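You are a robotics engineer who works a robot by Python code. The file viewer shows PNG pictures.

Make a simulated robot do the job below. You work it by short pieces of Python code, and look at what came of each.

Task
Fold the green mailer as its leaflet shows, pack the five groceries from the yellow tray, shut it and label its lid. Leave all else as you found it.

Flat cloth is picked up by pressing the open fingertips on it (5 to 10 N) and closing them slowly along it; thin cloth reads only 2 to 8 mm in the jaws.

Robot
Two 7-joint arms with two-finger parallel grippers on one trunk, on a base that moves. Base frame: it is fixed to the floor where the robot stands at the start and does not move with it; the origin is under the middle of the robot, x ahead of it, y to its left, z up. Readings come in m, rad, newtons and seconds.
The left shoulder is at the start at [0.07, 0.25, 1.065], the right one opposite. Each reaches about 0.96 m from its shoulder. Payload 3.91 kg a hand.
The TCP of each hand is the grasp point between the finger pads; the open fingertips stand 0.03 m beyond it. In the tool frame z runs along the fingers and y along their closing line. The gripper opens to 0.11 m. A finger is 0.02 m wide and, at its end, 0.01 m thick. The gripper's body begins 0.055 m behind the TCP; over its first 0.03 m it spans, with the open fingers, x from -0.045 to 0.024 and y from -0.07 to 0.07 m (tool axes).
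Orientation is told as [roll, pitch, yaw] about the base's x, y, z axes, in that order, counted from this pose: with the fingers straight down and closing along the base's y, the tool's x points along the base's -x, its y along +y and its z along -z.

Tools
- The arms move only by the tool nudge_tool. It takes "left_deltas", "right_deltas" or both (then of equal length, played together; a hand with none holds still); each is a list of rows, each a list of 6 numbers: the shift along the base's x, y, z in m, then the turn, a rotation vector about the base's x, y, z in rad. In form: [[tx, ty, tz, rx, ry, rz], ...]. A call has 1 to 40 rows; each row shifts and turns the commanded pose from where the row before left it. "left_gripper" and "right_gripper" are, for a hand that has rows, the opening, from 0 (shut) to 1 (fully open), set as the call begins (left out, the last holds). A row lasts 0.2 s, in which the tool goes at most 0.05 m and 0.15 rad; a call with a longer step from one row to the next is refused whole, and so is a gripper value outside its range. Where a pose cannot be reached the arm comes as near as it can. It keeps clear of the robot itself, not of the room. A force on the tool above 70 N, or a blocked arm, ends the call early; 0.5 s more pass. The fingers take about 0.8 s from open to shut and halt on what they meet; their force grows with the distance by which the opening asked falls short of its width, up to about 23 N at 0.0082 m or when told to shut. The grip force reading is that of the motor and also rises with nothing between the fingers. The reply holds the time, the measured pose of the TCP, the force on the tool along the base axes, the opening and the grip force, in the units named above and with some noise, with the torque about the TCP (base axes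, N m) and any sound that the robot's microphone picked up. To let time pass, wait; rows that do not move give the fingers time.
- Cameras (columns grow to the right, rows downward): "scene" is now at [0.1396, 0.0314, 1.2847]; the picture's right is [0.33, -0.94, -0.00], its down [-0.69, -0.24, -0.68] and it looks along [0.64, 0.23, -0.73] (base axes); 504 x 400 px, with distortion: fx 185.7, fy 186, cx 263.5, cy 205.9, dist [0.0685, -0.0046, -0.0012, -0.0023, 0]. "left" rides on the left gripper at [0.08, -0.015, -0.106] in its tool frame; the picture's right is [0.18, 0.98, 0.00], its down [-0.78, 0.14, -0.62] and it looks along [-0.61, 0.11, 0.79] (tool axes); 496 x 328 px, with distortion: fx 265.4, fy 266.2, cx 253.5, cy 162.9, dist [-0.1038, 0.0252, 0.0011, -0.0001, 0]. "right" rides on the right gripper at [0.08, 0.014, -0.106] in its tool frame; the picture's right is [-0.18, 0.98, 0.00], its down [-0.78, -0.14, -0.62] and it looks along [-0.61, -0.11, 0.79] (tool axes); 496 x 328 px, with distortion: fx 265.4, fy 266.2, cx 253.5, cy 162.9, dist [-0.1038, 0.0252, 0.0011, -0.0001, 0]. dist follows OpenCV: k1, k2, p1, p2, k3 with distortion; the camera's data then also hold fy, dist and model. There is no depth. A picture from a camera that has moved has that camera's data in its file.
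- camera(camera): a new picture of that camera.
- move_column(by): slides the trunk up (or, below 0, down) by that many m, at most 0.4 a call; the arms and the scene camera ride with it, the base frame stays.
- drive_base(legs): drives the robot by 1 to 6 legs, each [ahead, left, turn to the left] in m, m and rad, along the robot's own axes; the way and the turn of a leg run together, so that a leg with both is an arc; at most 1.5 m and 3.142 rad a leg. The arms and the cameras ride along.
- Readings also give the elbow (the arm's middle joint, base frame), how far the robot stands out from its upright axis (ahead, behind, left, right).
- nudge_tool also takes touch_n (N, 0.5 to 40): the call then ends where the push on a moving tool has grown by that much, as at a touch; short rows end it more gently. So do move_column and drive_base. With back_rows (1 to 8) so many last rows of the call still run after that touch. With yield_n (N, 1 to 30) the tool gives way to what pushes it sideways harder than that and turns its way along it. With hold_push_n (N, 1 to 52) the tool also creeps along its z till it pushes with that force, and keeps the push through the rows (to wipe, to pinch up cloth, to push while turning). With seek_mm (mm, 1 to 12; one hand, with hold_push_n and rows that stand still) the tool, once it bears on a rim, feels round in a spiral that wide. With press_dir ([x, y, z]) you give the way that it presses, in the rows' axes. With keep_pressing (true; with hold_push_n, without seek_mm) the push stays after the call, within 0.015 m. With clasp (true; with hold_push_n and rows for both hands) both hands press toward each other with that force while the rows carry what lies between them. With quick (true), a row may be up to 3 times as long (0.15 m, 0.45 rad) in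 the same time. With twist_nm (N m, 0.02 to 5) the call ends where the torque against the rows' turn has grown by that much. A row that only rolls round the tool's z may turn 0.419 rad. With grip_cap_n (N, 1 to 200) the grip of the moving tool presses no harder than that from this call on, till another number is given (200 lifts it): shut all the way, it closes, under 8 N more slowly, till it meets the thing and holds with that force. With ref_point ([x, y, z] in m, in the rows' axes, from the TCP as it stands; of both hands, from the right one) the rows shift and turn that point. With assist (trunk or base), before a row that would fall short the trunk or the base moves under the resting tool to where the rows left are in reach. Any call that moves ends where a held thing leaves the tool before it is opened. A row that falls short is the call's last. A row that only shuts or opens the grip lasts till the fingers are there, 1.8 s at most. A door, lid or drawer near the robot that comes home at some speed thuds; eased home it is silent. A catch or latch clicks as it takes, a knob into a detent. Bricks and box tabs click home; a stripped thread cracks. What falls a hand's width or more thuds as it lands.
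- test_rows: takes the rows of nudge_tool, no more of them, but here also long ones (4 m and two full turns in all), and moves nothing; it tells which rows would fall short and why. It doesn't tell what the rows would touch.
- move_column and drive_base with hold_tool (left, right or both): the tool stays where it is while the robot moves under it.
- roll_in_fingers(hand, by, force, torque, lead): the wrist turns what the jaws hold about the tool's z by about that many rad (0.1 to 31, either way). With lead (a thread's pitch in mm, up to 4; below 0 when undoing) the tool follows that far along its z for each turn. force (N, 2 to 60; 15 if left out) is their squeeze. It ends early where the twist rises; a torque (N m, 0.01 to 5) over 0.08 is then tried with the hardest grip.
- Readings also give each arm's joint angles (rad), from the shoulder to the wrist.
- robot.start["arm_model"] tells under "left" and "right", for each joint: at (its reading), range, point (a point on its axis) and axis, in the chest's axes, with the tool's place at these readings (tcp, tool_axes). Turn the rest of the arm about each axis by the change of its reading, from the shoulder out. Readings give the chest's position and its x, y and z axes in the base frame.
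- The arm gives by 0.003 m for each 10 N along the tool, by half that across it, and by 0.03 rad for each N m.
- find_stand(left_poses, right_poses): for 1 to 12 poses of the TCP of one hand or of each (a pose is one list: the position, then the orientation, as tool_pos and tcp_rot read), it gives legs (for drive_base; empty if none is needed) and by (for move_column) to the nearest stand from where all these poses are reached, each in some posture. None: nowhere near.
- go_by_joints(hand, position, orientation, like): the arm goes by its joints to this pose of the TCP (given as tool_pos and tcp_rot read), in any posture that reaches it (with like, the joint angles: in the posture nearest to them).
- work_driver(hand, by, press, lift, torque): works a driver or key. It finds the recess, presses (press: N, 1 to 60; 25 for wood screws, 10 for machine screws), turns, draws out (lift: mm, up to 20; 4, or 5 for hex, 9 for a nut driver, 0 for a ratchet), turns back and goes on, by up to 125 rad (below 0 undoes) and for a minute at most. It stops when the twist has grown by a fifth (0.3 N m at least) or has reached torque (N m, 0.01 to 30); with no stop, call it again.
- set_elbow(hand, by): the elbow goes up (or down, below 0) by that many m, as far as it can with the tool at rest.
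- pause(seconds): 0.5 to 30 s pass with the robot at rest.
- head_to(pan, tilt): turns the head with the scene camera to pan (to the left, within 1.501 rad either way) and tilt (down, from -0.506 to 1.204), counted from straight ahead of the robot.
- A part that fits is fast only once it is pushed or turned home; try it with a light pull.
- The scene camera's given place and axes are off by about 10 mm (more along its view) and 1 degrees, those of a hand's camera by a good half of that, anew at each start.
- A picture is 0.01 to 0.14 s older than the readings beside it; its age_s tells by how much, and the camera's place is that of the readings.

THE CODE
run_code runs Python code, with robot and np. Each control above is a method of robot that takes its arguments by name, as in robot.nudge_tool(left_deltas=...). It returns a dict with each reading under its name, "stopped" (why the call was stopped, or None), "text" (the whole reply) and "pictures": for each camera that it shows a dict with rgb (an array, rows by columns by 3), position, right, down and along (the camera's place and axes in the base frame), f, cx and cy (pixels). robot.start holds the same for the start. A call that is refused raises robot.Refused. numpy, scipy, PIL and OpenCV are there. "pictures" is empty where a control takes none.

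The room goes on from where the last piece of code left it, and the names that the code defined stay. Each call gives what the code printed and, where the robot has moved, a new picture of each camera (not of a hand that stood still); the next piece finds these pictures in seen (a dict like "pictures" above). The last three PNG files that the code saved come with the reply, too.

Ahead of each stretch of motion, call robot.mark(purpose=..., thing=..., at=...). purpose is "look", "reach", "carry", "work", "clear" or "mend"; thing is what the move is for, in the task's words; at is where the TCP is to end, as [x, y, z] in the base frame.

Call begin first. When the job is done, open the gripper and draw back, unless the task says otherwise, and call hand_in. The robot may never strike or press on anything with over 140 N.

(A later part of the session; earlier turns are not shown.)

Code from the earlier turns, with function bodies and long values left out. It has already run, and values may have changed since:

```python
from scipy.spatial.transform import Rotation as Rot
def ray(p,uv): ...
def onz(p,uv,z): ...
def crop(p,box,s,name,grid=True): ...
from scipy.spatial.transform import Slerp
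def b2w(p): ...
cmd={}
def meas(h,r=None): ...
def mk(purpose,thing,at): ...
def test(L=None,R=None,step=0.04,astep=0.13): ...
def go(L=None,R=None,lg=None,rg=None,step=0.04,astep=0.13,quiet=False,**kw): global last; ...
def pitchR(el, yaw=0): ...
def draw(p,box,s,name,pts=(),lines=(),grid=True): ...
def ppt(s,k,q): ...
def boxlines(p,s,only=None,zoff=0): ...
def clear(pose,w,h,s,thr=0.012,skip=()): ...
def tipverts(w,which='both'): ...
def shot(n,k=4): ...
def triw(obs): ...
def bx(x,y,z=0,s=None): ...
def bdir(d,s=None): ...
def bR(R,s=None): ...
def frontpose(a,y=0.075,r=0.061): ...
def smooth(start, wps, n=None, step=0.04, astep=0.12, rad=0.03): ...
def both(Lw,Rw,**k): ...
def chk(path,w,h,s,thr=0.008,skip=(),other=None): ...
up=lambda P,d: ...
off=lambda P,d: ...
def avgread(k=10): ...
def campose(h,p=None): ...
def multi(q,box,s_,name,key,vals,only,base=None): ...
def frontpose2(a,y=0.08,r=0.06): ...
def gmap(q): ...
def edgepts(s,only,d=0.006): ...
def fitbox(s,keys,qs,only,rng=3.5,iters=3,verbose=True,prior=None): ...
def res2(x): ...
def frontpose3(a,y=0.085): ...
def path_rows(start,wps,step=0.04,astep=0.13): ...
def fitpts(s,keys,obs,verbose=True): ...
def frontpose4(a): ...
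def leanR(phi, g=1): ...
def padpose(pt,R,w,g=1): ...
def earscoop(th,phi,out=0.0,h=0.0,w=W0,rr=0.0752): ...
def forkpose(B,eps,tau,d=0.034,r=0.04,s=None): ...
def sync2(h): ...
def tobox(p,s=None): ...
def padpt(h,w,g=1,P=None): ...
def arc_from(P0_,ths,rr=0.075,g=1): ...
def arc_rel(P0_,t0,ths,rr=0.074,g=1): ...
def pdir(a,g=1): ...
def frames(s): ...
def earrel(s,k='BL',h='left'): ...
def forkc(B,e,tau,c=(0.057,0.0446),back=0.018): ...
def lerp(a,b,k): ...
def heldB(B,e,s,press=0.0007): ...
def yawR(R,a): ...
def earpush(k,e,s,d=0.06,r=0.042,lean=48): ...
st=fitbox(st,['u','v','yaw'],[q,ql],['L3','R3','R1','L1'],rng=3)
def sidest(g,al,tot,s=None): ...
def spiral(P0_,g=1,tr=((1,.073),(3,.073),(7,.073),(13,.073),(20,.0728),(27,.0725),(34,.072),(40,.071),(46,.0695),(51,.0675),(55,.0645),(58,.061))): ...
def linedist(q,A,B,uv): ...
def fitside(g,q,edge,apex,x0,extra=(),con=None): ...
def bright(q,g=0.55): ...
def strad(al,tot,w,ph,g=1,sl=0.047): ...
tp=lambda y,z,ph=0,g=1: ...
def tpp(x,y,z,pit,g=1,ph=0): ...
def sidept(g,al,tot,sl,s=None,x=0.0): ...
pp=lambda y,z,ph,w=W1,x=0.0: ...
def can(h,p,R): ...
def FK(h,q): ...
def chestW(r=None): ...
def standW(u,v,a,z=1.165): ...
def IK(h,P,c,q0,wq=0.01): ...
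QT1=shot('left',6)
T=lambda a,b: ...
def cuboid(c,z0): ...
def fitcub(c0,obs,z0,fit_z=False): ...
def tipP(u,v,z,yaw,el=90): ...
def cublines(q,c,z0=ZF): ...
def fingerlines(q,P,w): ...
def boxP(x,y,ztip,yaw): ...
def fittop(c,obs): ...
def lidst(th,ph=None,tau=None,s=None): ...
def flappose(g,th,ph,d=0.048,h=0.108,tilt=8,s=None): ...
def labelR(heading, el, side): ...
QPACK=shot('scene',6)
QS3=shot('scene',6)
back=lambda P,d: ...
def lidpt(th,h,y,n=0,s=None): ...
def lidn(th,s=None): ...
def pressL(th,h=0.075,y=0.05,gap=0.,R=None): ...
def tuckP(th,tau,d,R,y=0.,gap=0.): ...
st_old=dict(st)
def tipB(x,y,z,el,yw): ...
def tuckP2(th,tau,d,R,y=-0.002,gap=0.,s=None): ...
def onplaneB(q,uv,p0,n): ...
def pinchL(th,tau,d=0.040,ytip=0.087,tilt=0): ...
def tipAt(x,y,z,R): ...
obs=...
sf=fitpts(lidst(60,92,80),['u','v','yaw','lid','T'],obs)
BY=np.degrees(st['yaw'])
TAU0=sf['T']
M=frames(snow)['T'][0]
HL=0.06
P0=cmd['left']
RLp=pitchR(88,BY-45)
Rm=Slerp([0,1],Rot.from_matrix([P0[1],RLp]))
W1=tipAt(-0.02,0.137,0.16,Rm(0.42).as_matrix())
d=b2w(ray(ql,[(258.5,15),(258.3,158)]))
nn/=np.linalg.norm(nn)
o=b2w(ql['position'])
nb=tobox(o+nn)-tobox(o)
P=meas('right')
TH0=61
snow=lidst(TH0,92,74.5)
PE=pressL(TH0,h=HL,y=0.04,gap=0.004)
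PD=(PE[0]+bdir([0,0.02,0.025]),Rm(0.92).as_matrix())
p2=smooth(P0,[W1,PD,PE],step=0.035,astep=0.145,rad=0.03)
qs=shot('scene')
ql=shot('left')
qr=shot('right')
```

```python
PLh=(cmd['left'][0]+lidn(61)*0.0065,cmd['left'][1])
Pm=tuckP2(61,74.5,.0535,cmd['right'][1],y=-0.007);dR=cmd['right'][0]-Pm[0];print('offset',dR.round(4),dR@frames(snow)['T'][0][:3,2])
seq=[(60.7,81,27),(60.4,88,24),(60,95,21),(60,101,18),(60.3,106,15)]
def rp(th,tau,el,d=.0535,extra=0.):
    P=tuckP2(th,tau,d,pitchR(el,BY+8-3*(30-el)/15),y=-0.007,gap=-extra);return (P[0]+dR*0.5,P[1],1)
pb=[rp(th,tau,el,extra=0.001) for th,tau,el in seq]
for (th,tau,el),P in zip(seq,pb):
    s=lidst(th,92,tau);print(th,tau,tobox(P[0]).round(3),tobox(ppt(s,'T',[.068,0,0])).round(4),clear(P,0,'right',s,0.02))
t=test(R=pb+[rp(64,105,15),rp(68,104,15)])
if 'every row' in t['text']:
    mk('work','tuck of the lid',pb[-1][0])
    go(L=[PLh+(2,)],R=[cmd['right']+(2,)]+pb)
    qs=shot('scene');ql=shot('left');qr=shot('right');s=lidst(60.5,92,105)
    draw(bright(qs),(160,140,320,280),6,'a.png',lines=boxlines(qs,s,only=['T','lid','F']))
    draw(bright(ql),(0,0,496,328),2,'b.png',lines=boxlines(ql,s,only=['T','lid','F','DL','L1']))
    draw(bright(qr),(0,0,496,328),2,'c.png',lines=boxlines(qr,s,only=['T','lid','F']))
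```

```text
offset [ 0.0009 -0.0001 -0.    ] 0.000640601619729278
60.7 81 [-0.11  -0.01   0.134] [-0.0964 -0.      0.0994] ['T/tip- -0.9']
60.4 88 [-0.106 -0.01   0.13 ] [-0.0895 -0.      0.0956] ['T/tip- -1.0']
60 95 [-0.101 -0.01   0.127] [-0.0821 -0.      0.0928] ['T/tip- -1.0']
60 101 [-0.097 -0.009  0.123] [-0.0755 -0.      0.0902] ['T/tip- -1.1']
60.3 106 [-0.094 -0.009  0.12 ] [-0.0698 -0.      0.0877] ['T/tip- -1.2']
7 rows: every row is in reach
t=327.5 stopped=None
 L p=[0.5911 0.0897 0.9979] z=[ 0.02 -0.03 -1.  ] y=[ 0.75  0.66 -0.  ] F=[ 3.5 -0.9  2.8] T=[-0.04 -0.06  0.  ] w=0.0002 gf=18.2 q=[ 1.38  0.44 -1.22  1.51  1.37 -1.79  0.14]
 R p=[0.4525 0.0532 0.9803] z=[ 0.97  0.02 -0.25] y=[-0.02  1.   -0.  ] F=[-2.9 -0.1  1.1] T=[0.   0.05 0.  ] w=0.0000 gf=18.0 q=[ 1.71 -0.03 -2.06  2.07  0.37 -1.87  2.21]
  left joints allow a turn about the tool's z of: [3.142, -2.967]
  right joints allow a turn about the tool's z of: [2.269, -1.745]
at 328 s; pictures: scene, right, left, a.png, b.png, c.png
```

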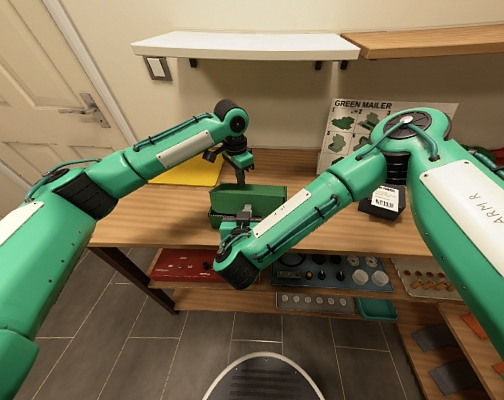

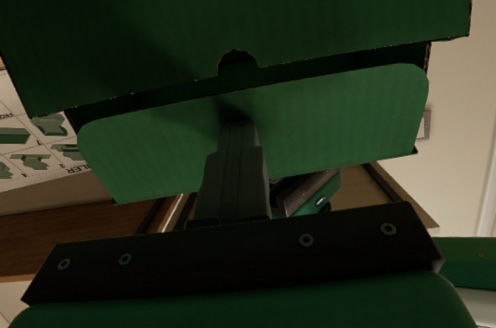

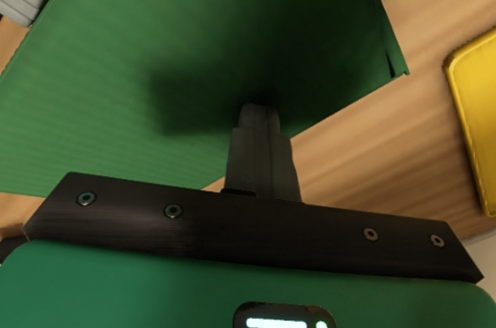

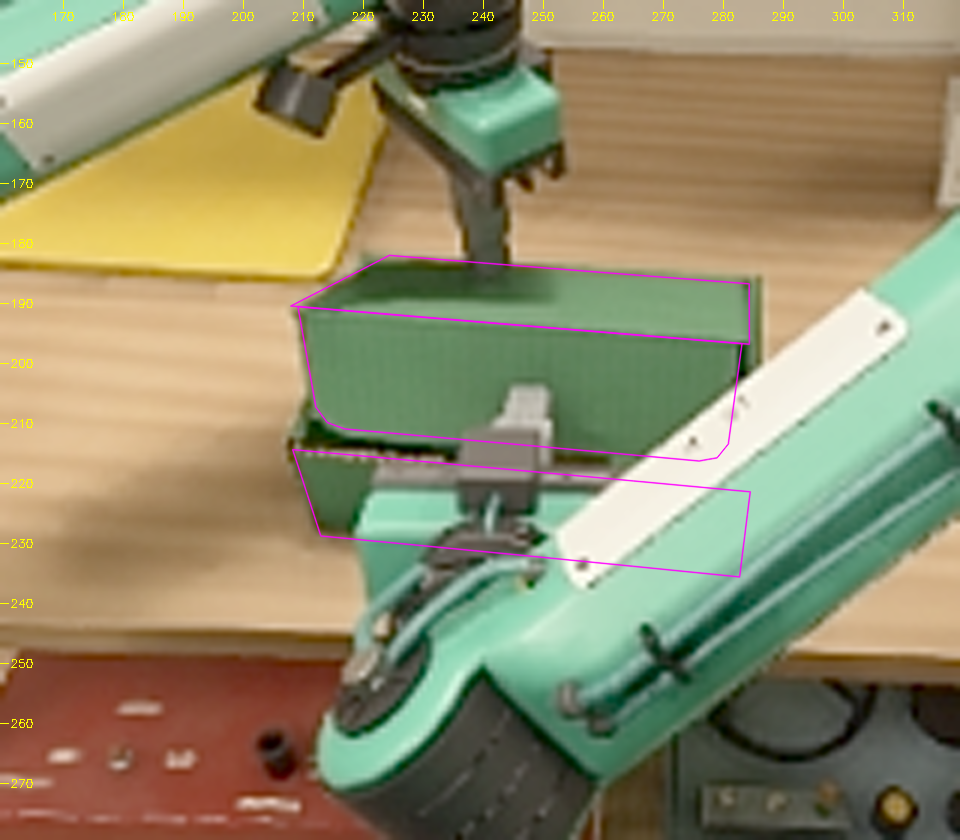

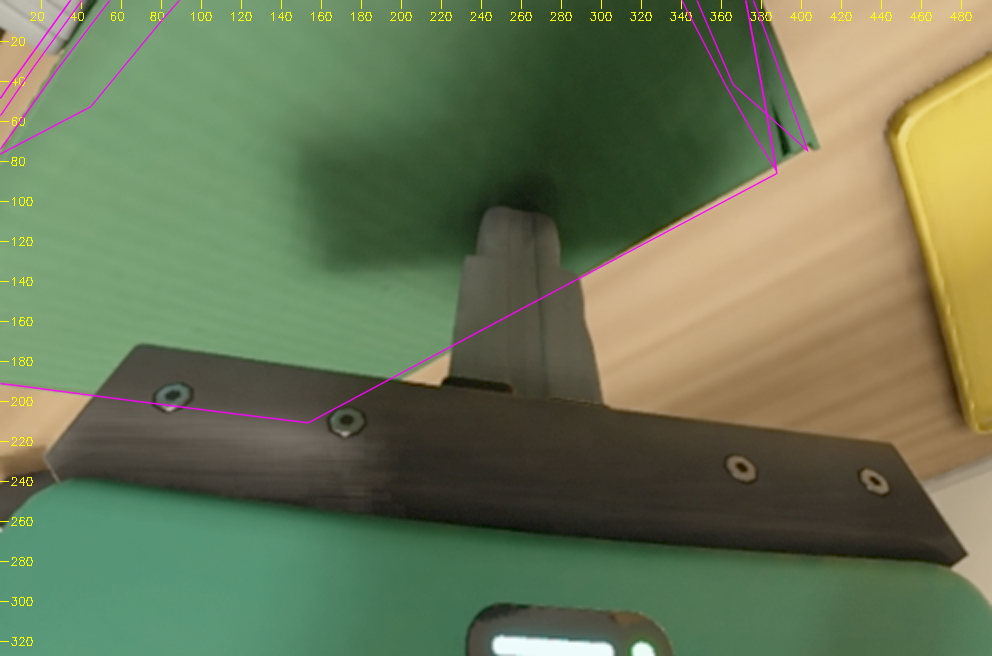

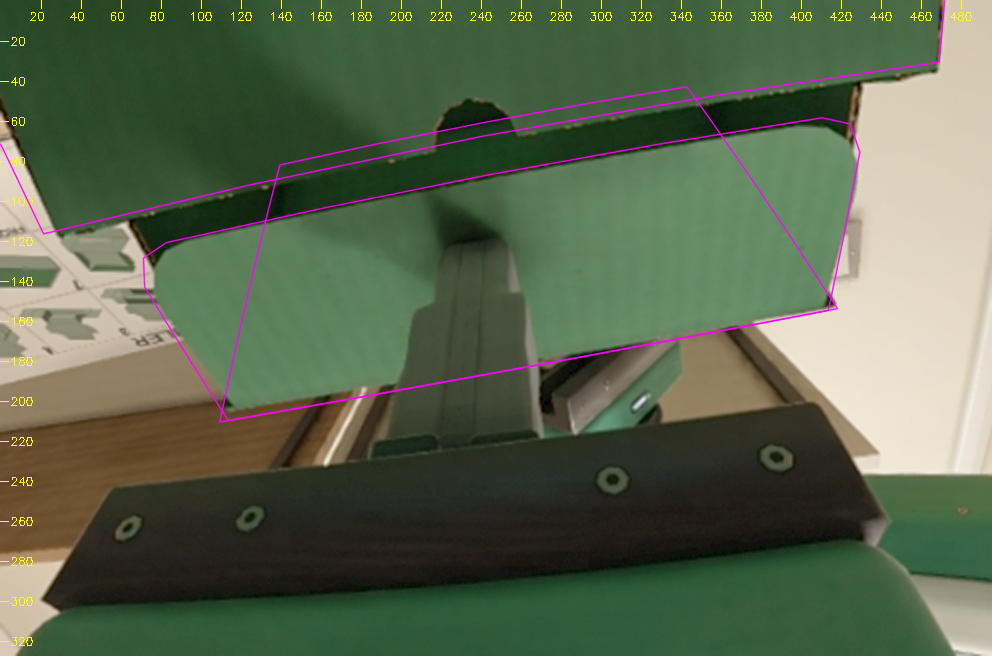

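```python
dL=cmd['left'][0]-pressL(61,h=HL,y=0.04,R=cmd['left'][1])[0];RLc=cmd['left'][1];print(dL)
def lp(th,extra=0.): 
    P=pressL(th,h=HL,y=0.04,R=RLc,gap=-extra);return (P[0]+dL,P[1],1)
seq=[(61.5,107.5),(63.5,107.5),(65.5,107),(67,106),(68.5,105.5)]
pb=[rp(th,tau,15,d=.0525,extra=0.0015) for th,tau in seq];pl=[lp(th) for th,tau in seq]
for (th,tau),P in zip(seq,pb):
    s=lidst(th,92,tau);print(th,tau,tobox(P[0]).round(3),tobox(ppt(s,'T',[.068,0,0])).round(4),clear(P,0,'right',s,0.02))
mk('work','lid and tuck of the green mailer',pb[-1][0])
go(L=pl,R=pb)
qs=shot('scene');ql=shot('left');qr=shot('right');s=lidst(68.5,92,103)
draw(bright(qs),(160,140,320,280),6,'a.png',lines=boxlines(qs,s,only=['T','lid','F']))
draw(bright(ql),(0,0,496,328),2,'b.png',lines=boxlines(ql,s,only=['T','lid','F','DL','L1']))
draw(bright(qr),(0,0,496,328),2,'c.png',lines=boxlines(qr,s,only=['T','lid','F']))
```

```text
[-0.0019 -0.0003 -0.0013]
61.5 107.5 [-0.093 -0.009  0.117] [-0.0683 -0.      0.0841] ['T/tip- -1.5']
63.5 107.5 [-0.095 -0.009  0.112] [-0.0685 -0.      0.0788] ['T/tip- -1.3']
65.5 107 [-0.096 -0.009  0.107] [-0.0691  0.      0.0736] ['F/tip+ 15.1', 'T/tip- -1.3']
67 106 [-0.097 -0.009  0.103] [-0.0702 -0.      0.0698] ['F/tip+ 11.0', 'T/tip- -1.2']
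68.5 105.5 [-0.098 -0.009  0.099] [-0.0705 -0.      0.0659] ['F/tip+ 7.0', 'T/tip- -1.2']
t=329.0 stopped=None
 L p=[0.5887 0.09   0.9901] z=[ 0.02 -0.03 -1.  ] y=[ 0.75  0.66 -0.  ] F=[2.9 0.5 3. ] T=[ 0.02 -0.02  0.  ] w=0.0002 gf=17.7 q=[ 1.37  0.45 -1.22  1.52  1.36 -1.78  0.15]
 R p=[0.4466 0.0522 0.9595] z=[ 0.97  0.02 -0.25] y=[-0.02  1.   -0.  ] F=[-2.2 -1.   1.8] T=[ 0.03 -0.04 -0.01] w=0.0000 gf=18.0 q=[ 1.68 -0.04 -2.1   2.05  0.34 -1.88  2.24]
  left joints allow a turn about the tool's z of: [3.142, -2.967]
  right joints allow a turn about the tool's z of: [2.269, -1.571]
at 329 s; pictures: scene, right, left, a.png, b.png, c.png
```

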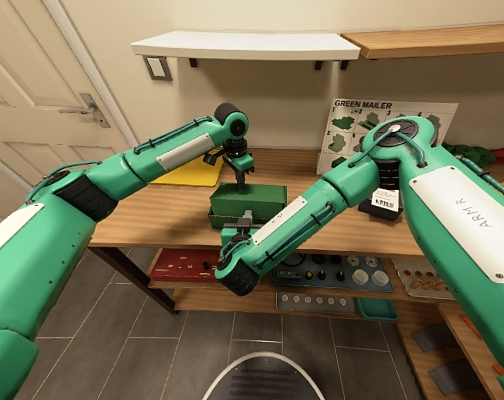

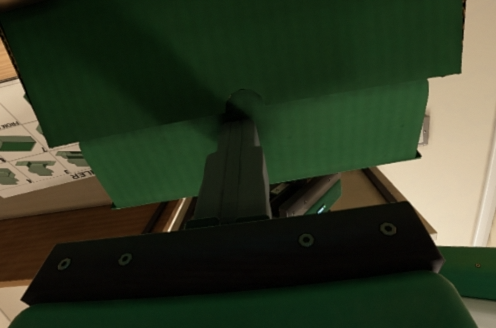

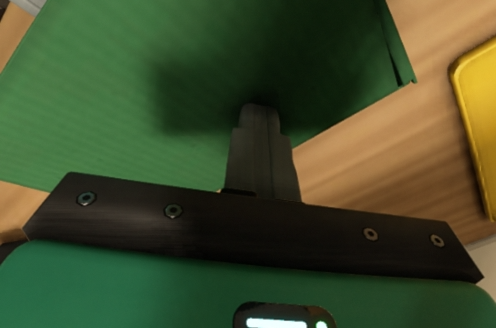

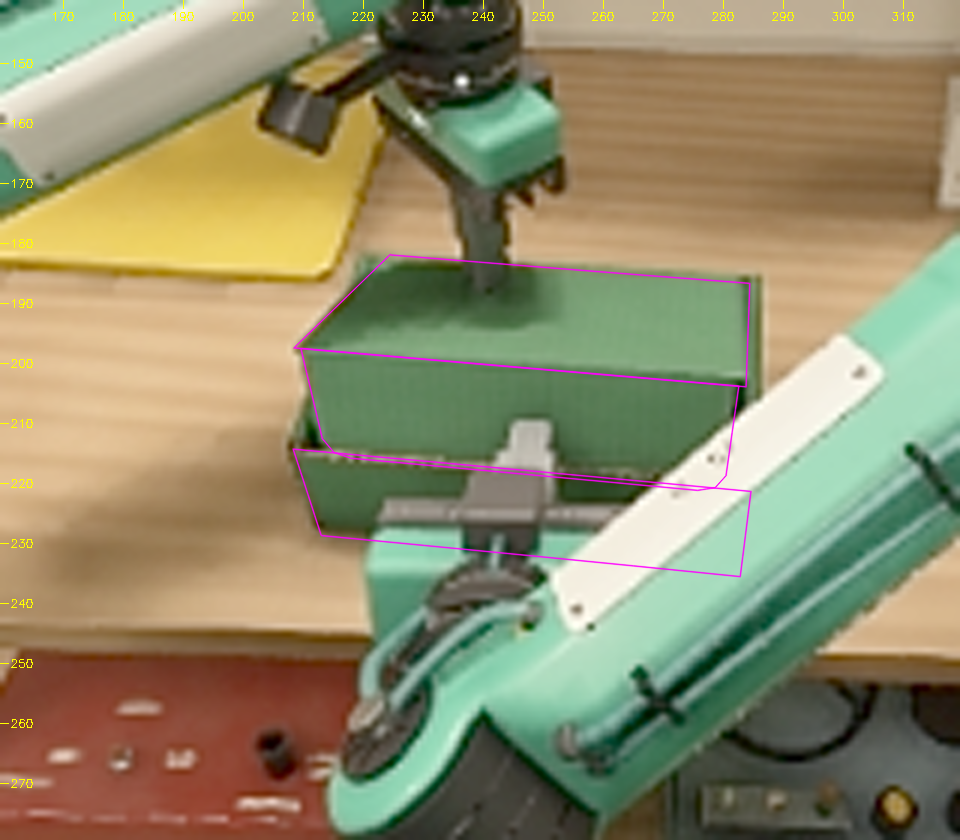

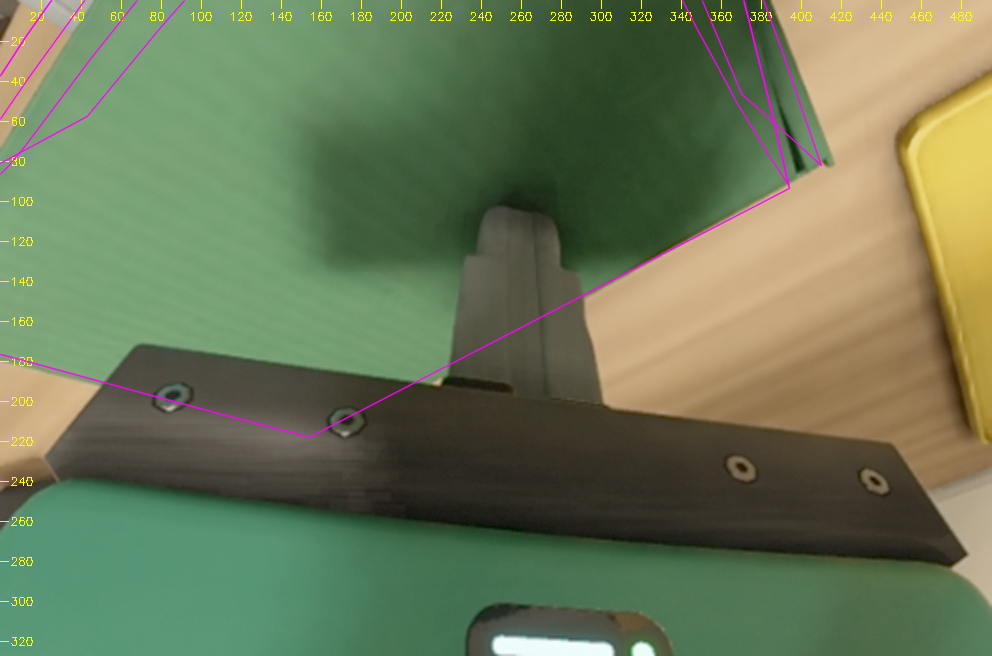

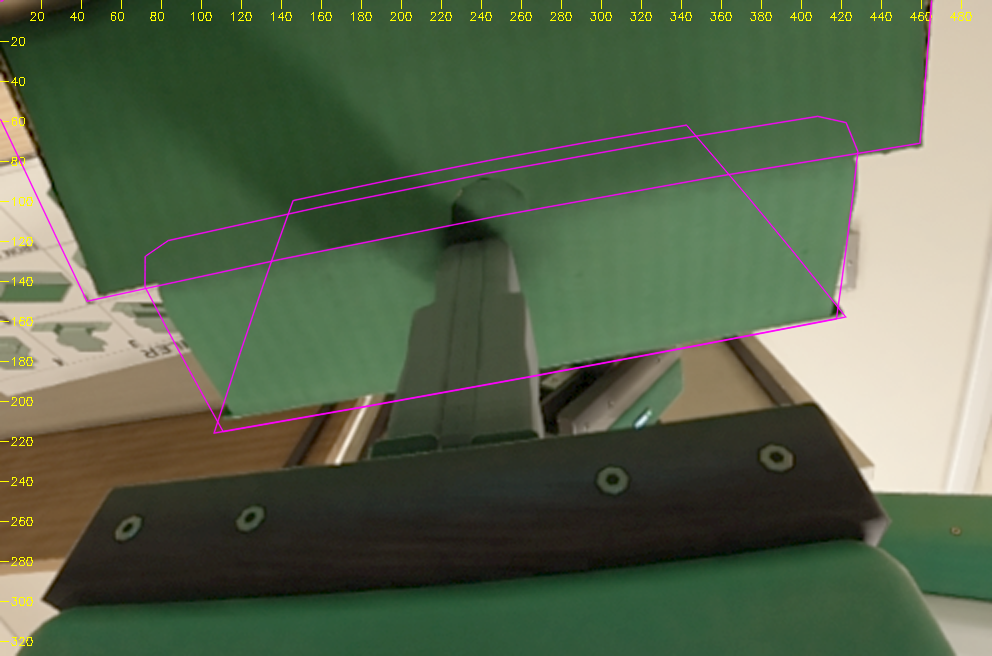

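```python
P=cmd['right'];PRb=(P[0]+bdir([-0.035,-0.01,0.018]),P[1])
ths=[70,73,77,81,85,88,90]
pl=[lp(th,extra=0.002*(th-68)/22) for th in ths]
pb=[(P[0]+bdir([-0.003,0,0.0005]),P[1],1),(P[0]+bdir([-0.012,-0.002,0.004]),P[1],1),PRb+(2,)]
mk('work','lid of the green mailer',pl[-1][0])
go(L=pl,R=pb)
qs=shot('scene');ql=shot('left');qr=shot('right');s=lidst(90,92,90)
draw(bright(qs),(160,140,320,280),6,'a.png',lines=boxlines(qs,s,only=['lid','F']))
draw(bright(ql),(0,0,496,328),2,'b.png',lines=boxlines(ql,s,only=['lid','F','L1']))
draw(bright(qr),(0,0,496,328),2,'c.png',lines=boxlines(qr,s,only=['lid','F']))
```

```text
t=330.7 stopped=None
 L p=[0.5745 0.0914 0.9729] z=[ 0.03 -0.03 -1.  ] y=[ 0.75  0.66 -0.  ] F=[ 6.4 -2.8 14.8] T=[-0.02 -0.08  0.  ] w=0.0002 gf=17.8 q=[ 1.33  0.48 -1.22  1.57  1.34 -1.76  0.17]
 R p=[0.4131 0.0439 0.9782] z=[ 0.97  0.02 -0.25] y=[-0.02  1.    0.  ] F=[-0.5  0.1 -0.4] T=[-0.01 -0.05 -0.01] w=0.0000 gf=17.8 q=[ 1.68 -0.05 -2.06  2.15  0.37 -1.98  2.25]
  left joints allow a turn about the tool's z of: [3.142, -2.793]
  right joints allow a turn about the tool's z of: [0.873, -1.571]
at 331 s; pictures: scene, right, left, a.png, b.png, c.png
```

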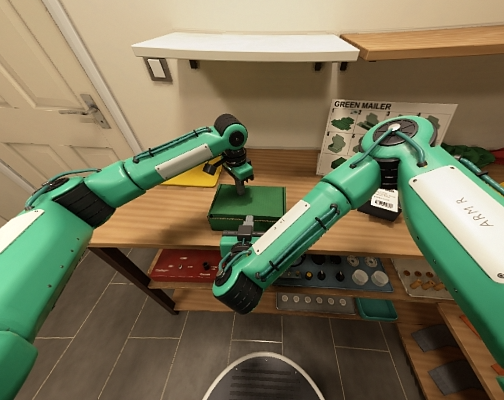

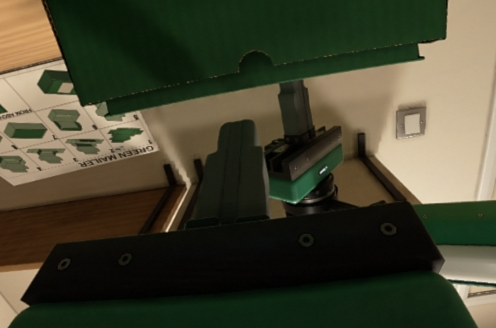

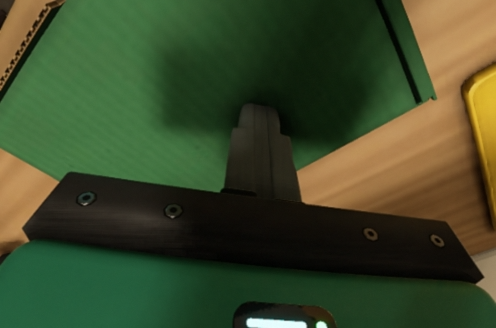

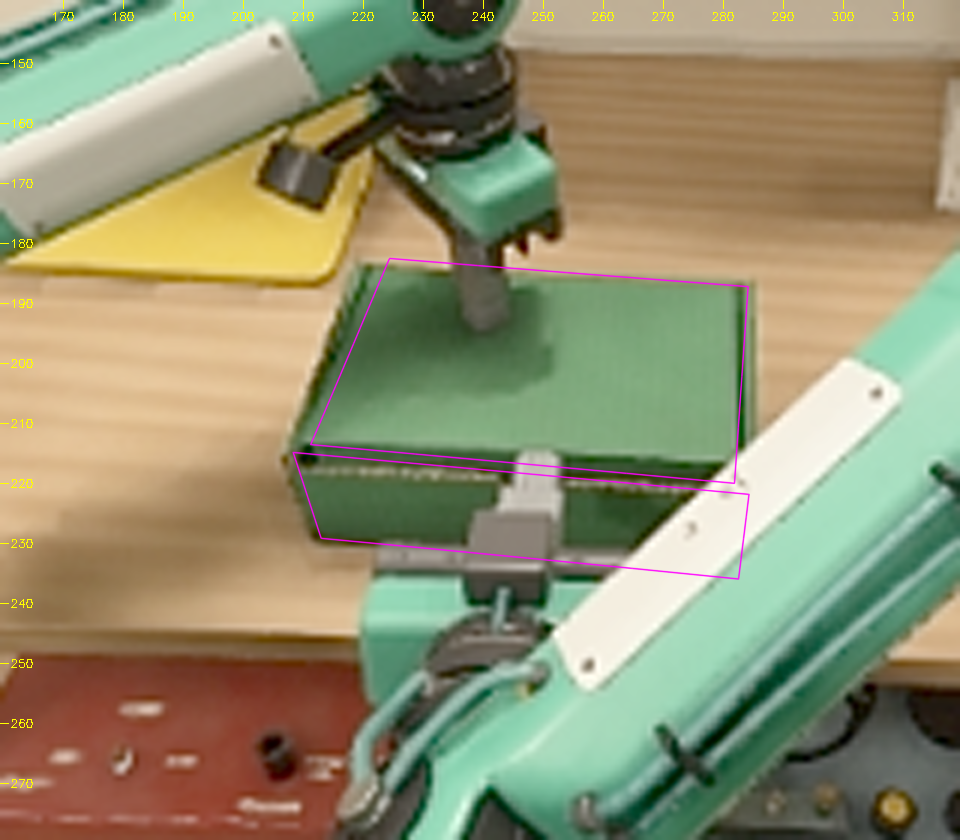

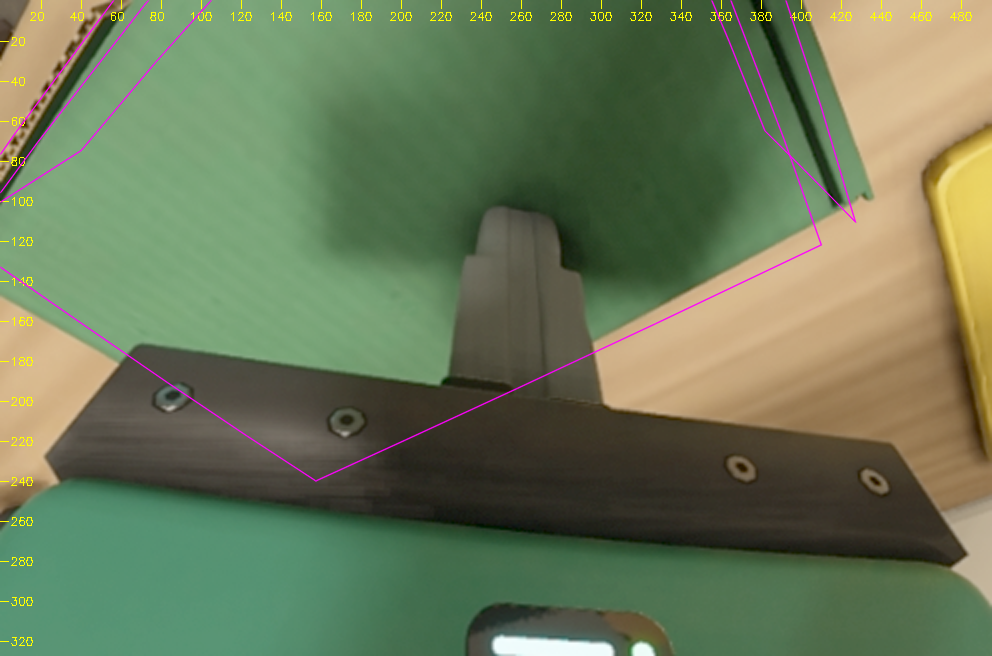

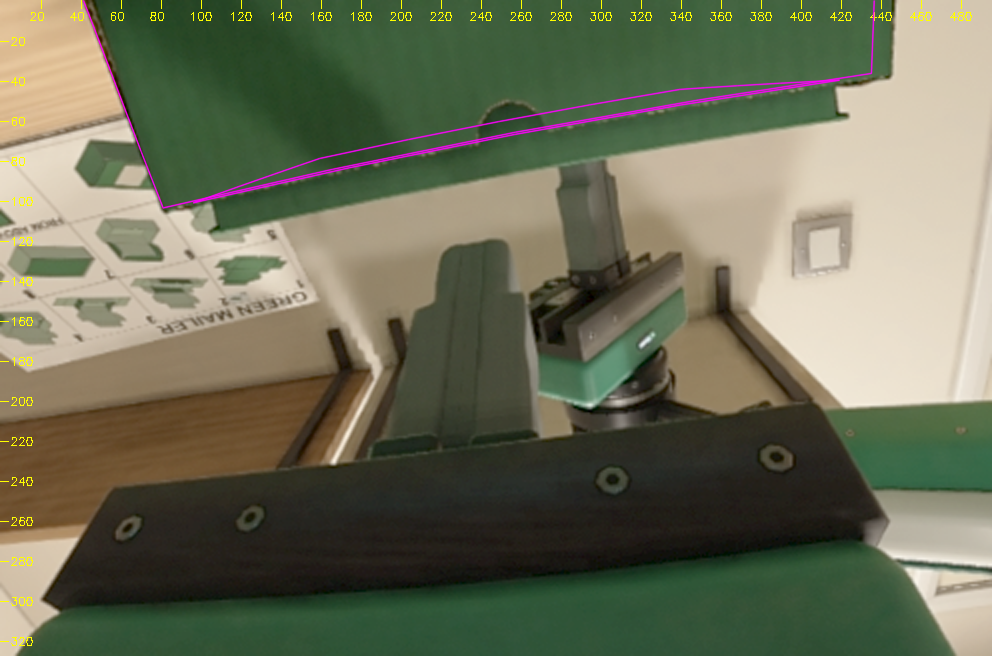

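```python
P=cmd['left'];print(P[0],meas('left')[0])
go(L=[(P[0]+bdir([0.003,-0.001,-0.0045]),P[1],3),(P[0]+bdir([0.003,-0.001,-0.0045]),P[1],2)])
qs=shot('scene');ql=shot('left');qr=shot('right');s=lidst(90,92,90)
crop(bright(qs),(190,170,310,250),8,'a.png')
crop(bright(ql),(0,0,496,328),2,'b.png')
crop(bright(qr),(0,0,496,200),2,'c.png')
```

```text
[0.5728 0.0937 0.9645] [0.5745 0.0914 0.9729]
t=331.8 stopped=None
 L p=[0.5745 0.0912 0.9725] z=[ 0.02 -0.03 -1.  ] y=[ 0.75  0.66 -0.  ] F=[ 0.7  0.1 24.1] T=[ 0.12  0.16 -0.01] w=0.0002 gf=18.1 q=[ 1.33  0.47 -1.23  1.56  1.34 -1.76  0.16]
 R p=[0.4113 0.0435 0.9781] z=[ 0.97  0.02 -0.25] y=[-0.02  1.    0.  ] F=[-0.1 -1.   0.2] T=[0.   0.   0.03] w=0.0000 gf=18.1 q=[ 1.68 -0.05 -2.06  2.15  0.37 -1.98  2.25]
  left_mean force: [0.35, 0.41, 23.87]
  right_mean force: [-0.04, -0.19, 0.0]
  left joints allow a turn about the tool's z of: [3.142, -2.967]
at 332 s; pictures: scene, a.png, b.png, c.png
```

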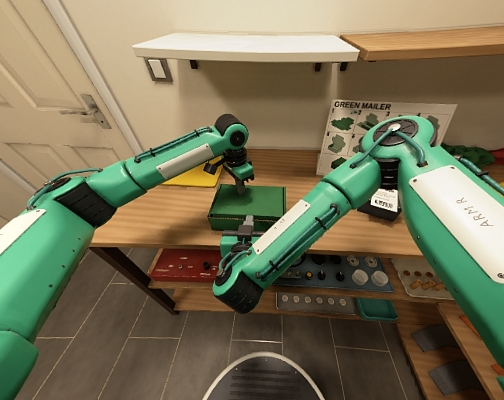

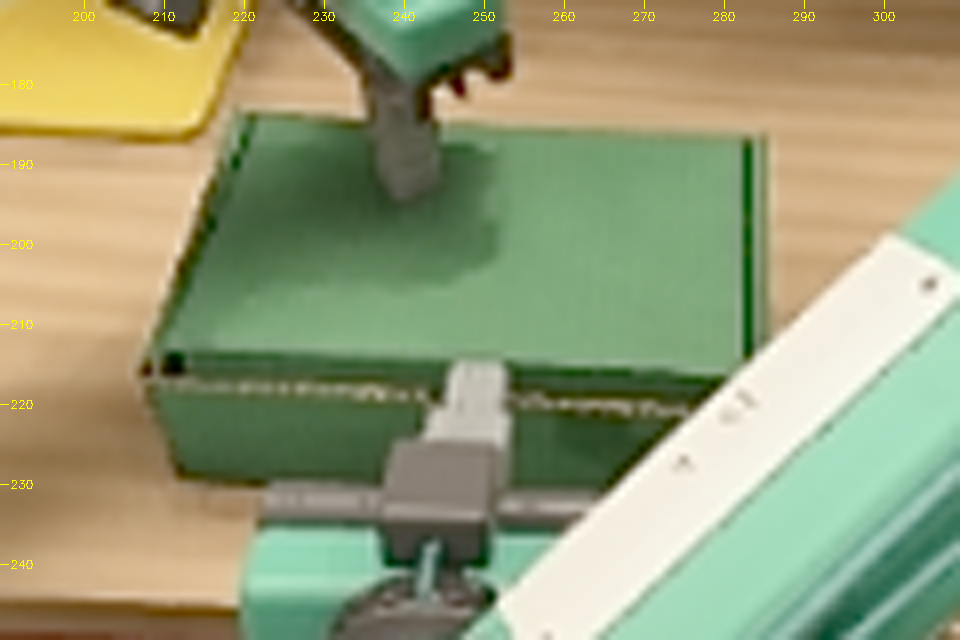

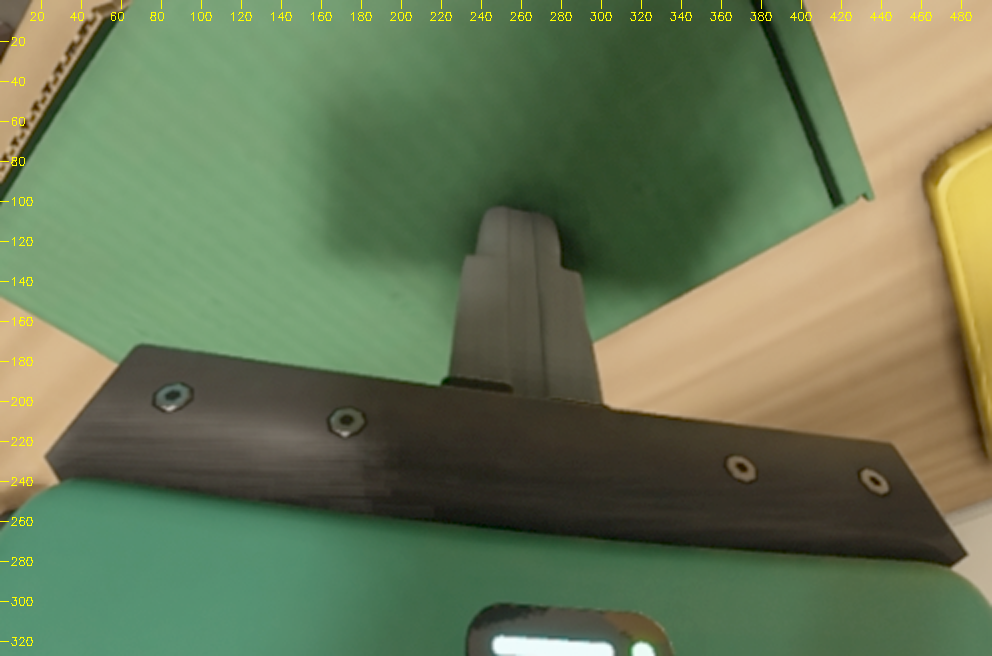

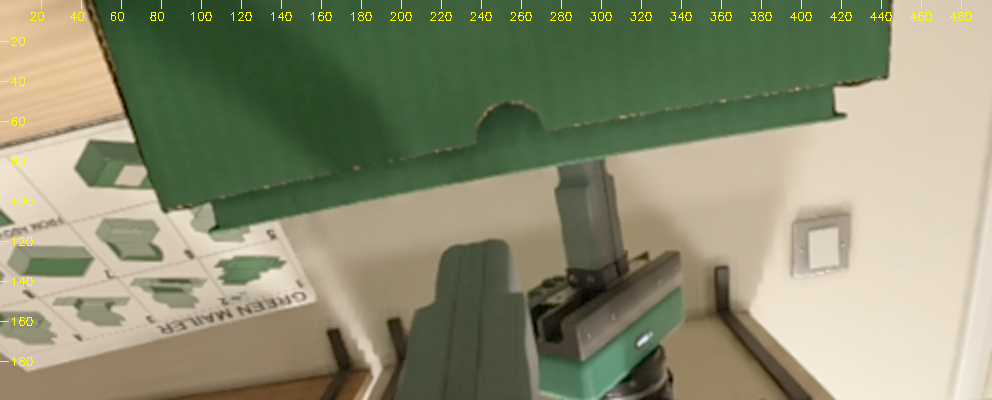

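```python
import types
g=globals()
names=[k for k,v in g.items() if not k.startswith('_') and not isinstance(v,(types.FunctionType,types.ModuleType))]
print(len(names))
for k in names:
    v=g[k]
    if isinstance(v,dict) and 'rgb' in v: print('PIC',k,v['rgb'].shape,tobox(b2w(v['position'])).round(2),end=' | ')
print()
for k in names:
    v=g[k]
    if isinstance(v,dict) and 'rgb' not in v and len(repr(v))<900 and 'L1' not in v: print(k,v)
    elif isinstance(v,(list,tuple,np.ndarray)) and len(repr(v))<160 and np.ndim(v)==1 and len(v) in(4,6,7): print(k,v)
```

```text
268
PIC S (400, 504, 3) [-0.4  -0.09  0.42] | PIC R_ (328, 496, 3) [-0.23 -0.23  0.29] | PIC L_ (328, 496, 3) [-0.06  0.2   0.26] | PIC S1 (400, 504, 3) [-0.39 -0.11  0.44] | PIC R2 (328, 496, 3) [-0.05 -0.43  0.23] | PIC S2 (400, 504, 3) [-0.39 -0.11  0.44] | PIC S3 (400, 504, 3) [-0.39 -0.08  0.52] | PIC S2c (400, 504, 3) [-0.38 -0.11  0.44] | PIC S0c (400, 504, 3) [-0.39 -0.09  0.42] | PIC ql (328, 496, 3) [-0.04  0.08  0.21] | PIC qr (328, 496, 3) [-0.26 -0.01  0.07] | PIC qs (400, 504, 3) [-0.45 -0.1   0.52] | PIC QL0 (400, 504, 3) [-0.39 -0.07  0.52] | PIC qs0 (400, 504, 3) [-0.39 -0.07  0.52] | PIC QBOX (400, 504, 3) [-0.39 -0.07  0.52] | PIC QT1 (328, 496, 3) [-0.04  0.42  0.23] | PIC QLB1 (328, 496, 3) [-0.17 -0.33  0.28] | PIC QT2 (328, 496, 3) [0.13 0.43 0.23] | PIC P0l (328, 496, 3) [-0.05  0.2   0.26] | PIC QT3 (328, 496, 3) [0.29 0.31 0.17] | PIC QLB2 (328, 496, 3) [-0.15 -0.29  0.28] | PIC QS2 (400, 504, 3) [-0.31  0.01  0.53] | PIC QPACK (400, 504, 3) [-0.31  0.01  0.52] | PIC QLB3 (328, 496, 3) [-0.13 -0.36  0.36] | PIC QS3 (400, 504, 3) [-0.45 -0.1   0.52] | 
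Traceback (most recent call last):
  File "code186", line 12, in <module>
    elif isinstance(v,(list,tuple,np.ndarray)) and len(repr(v))<160 and np.ndim(v)==1 and len(v) in(4,6,7): print(k,v)
                                                                        ~~~~~~~^^^
ValueError: setting an array element with a sequence. The requested array has an inhomogeneous shape after 2 dimensions. The detected shape was (2, 3) + inhomogeneous part.
at 332 s; pictures: none, as the robot has not moved
```

```python
for k in names:
    v=g[k]
    try:
        if isinstance(v,dict) and 'rgb' not in v and len(repr(v))<900 and 'L1' not in v: print(k,v)
        elif isinstance(v,(list,tuple,np.ndarray)) and len(repr(v))<200 and len(v) in(4,5,6,7) and np.ndim(v)==1: print(k,np.round(v,4))
    except Exception as e: pass
crop(bright(QPACK),(180,150,340,330),5,'a.png')
crop(bright(QT1),(0,0,496,328),2,'b.png')
```

```text
cmd {'left': (array([0.5757, 0.0925, 0.96  ]), array([[-0.6592,  0.7517,  0.0194],
       [ 0.7513,  0.6595, -0.0239],
       [-0.0308, -0.0012, -0.9995]])), 'right': (array([0.4146, 0.0457, 0.9773]), array([[-0.2588, -0.0204,  0.9657],
       [-0.0053,  0.9998,  0.0197],
       [-0.9659,  0.    , -0.2588]]))}
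MC {'scene': array([-0.0026, -0.0018,  0.0115, -0.0207,  0.0033,  0.006 ]), 'left': array([-0.001 ,  0.0047,  0.0064,  0.0008, -0.0049, -0.0031]), 'right': array([ 0.007 , -0.0039,  0.002 , -0.0027,  0.0048,  0.0074])}
MOUNT {'left': (array([ 0.08  , -0.0145, -0.106 ]), array([[ 0.1767, -0.7752, -0.6064],
       [ 0.9843,  0.1398,  0.1082],
       [ 0.    , -0.616 ,  0.7878]])), 'right': (array([ 0.08  ,  0.0143, -0.106 ]), array([[-0.1775, -0.7752, -0.6062],
       [ 0.984 , -0.1405, -0.1087],
       [ 0.    , -0.6158,  0.7879]]))}
tipobs {'left': [((0.01, 0.055, 0.03), (353.5, 122)), ((0.01, -0.055, 0.03), (159.7, 89)), ((-0.01, 0.055, 0.03), (341.7, 147.5)), ((-0.01, -0.055, 0.03), (160, 120))], 'right': [((0.01, 0.055, 0.03), (335, 105)), ((0.01, -0.055, 0.03), (146, 137)), ((-0.01, 0.055, 0.03), (335, 135)), ((-0.01, -0.055, 0.03), (159, 161.5))]}
bolt {'left': [(86, 197.8), (173, 210), (370.3, 233.8), (436.8, 240.3)], 'right': [(63.7, 264.2), (125, 259.2), (306, 239.5), (388, 229)]}
sol      message: `ftol` termination condition is satisfied.
     success: True
      status: 2
         fun: [ 4.940e-01  3.328e-02 ...  8.900e-02 -4.902e-01]
           x: [-2.637e-03 -1.800e-03 ... -5.092e-04  1.068e-04]
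        cost: 18.819494809115945
         jac: [[-0.000e+00 -0.000e+00 ... -0.000e+00  0.000e+00]
               [-0.000e+00 -0.000e+00 ... -0.000e+00  0.000e+00]
               ...
               [-0.000e+00 -0.000e+00 ... -0.000e+00  8.333e+02]
               [-0.000e+00 -0.000e+00 ... -0.000e+00  0.000e+00]]
        grad: [-1.088e-05  7.106e-05 ...  5.413e-06 -9.410e-06]
  optimality: 0.0007109691162163756
 active_mask: [ 0.000e+00  0.000e+00 ...  0.000e+00  0.000e+00]
        nfev: 4
        njev: 4
x [ 0.5513 -0.0021  1.5354  0.8831]
q [ 0.6434  0.9541 -0.776   1.7422  2.6352 -1.0814 -0.9909]
t {'stopped': None, 'text': 'every row is in reach', 'every row is in reach': '', 'pictures': {}}
q2 [ 1.5825 -0.0351 -2.0854  1.9673  0.2233 -1.9405  0.6047]
qL [ 1.64  0.99 -1.72  1.93  1.61 -1.41  0.87]
cb [0.7375 0.3914 1.6042 0.0989 0.0569 0.0187]
cr [0.8303 0.3607 1.9953 0.1028 0.0549 0.018 ]
co [0.9329 0.3565 1.5811 0.0846 0.0548 0.0142]
cg [0.7611 0.4829 0.0795 0.0843 0.0535 0.0145]
cp [0.8767 0.4756 0.4439 0.0854 0.0546 0.0143]
xb [0.5603 0.1028 1.5215 0.8586]
qf [ 1.552   1.121  -1.312   2.255   1.6166 -1.726   0.    ]
q0 [ 1.552  1.121 -1.312  2.255 -1.525  1.726 -2.101]
q1 [ 1.6758  0.8158 -1.2988  1.9559  1.7757 -1.8658  0.0572]
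ths [70 73 77 81 85 88 90]
at 332 s; pictures: a.png, b.png
```

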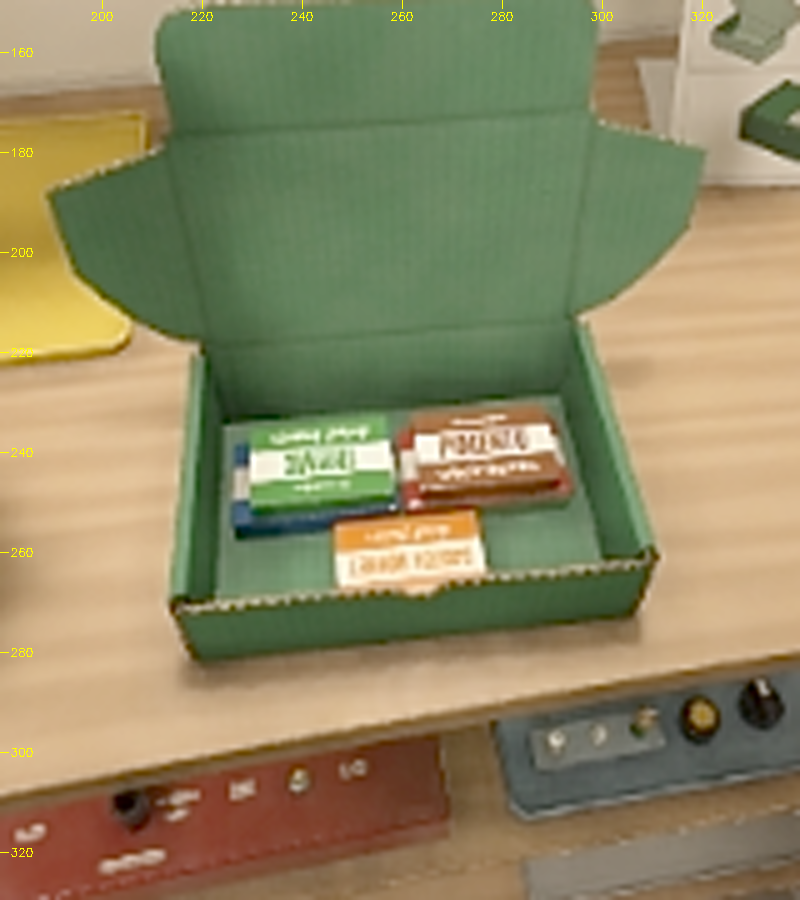

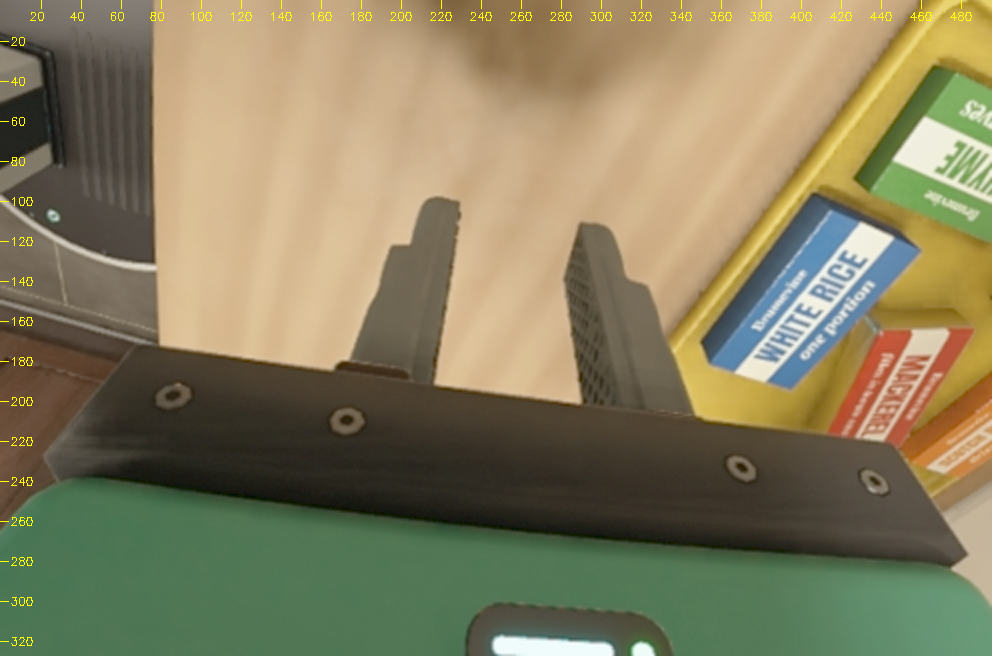

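```python
crop(bright(QPACK),(210,220,320,290),9,'a.png')
crop(bright(QS3),(200,180,300,245),10,'b.png')
print(st_old)
def pb_(q,uv,z,s=st_old): return tobox(b2w(onz(q,[uv],s['z']+z)[0]),s).round(4)
for nm,uv,z in(('rice far-left',(226.7,238.3),.02),('rice near-left',(226,253.3),.02),('floor FL',(224.3,234.5),.0013),('floor FR',(291.7,229),.0013),('floor L',(222.8,266),.0013),('floor R',(299.5,261),.0013),('mack near-right',(294,245.5),.0193),('sb far-left',(246.7,254),.0155),('sb far-right',(275,251.7),.0155),('sb left',(246.7,266),.0155),('sb right',(277,263.5),.0155),('wall top FL',(214,270.5),.075),('wall top FR',(311.5,261),.075)):
    print(nm,pb_(QPACK,uv,z))
```

```text
{'u': 0.5345, 'v': 0.0495, 'yaw': -0.056, 'z': 0.8602000000000001, 'F': 87, 'B': 88, 'FL': 90, 'FR': 90, 'BL': 90, 'BR': 90, 'L1': 90, 'L2': 90, 'L3': 90, 'R1': 90, 'R2': 90, 'R3': 90, 'lid': -2, 'DL': 0, 'DR': 0, 'T': 0.24389394828999383, 'roll': 0}
rice far-left [0.0486 0.1041 0.02  ]
rice near-left [-0.0047  0.1041  0.02  ]
floor FL [0.0778 0.1159 0.0013]
floor FR [ 0.0769 -0.1147  0.0013]
floor L [-0.0343  0.1146  0.0013]
floor R [-0.0422 -0.1134  0.0013]
mack near-right [ 0.0009 -0.104   0.0193]
sb far-left [-0.0111  0.043   0.0155]
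sb far-right [-0.0123 -0.0429  0.0155]
sb left [-0.049   0.0443  0.0155]
sb right [-0.0505 -0.0432  0.0155]
wall top FL [-0.0814  0.122   0.075 ]
wall top FR [-0.0818 -0.125   0.075 ]
at 332 s; pictures: a.png, b.png
```

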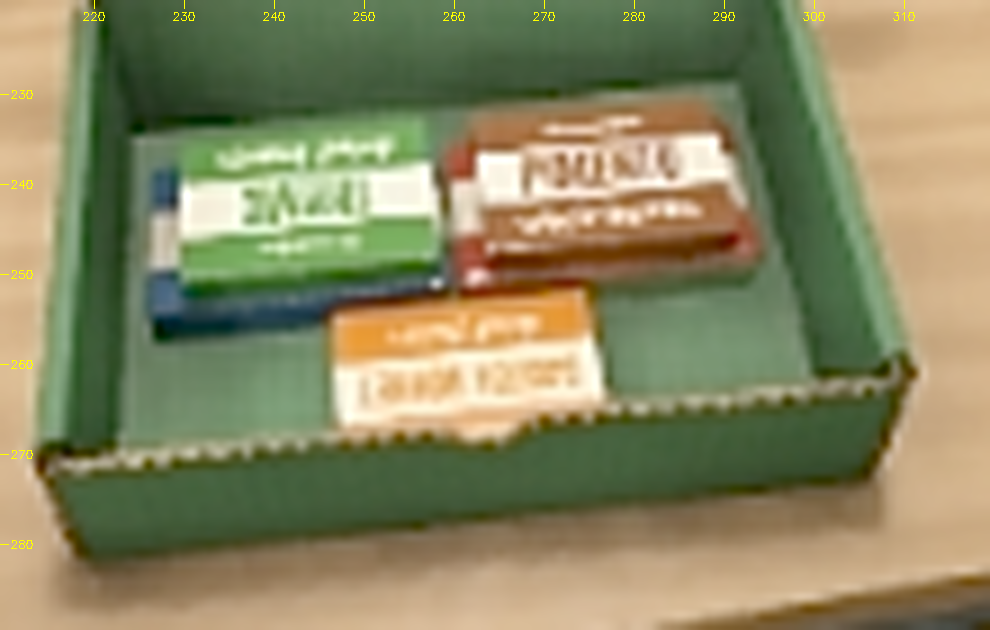

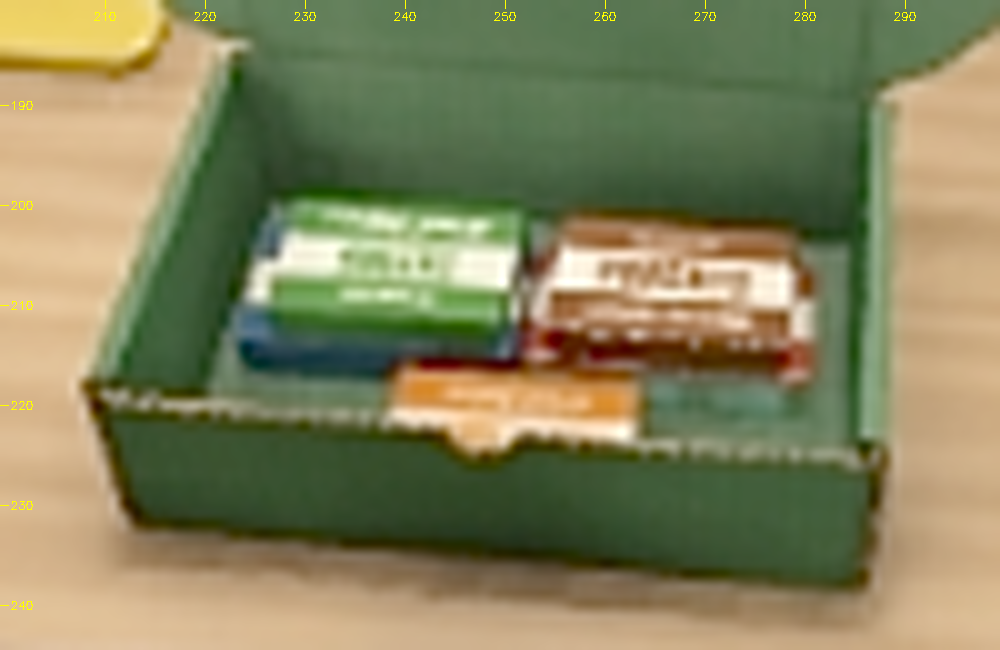

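```python
qr=shot('right',12);ql=shot('left',8);qs=shot('scene',8)
crop(bright(qr,0.4),(385,0,455,70),12,'a.png');crop(bright(qr,0.4),(65,60,135,130),12,'b.png');crop(bright(qr,0.35),(215,30,295,100),12,'c.png')
```

```text
at 332 s; pictures: a.png, b.png, c.png
```

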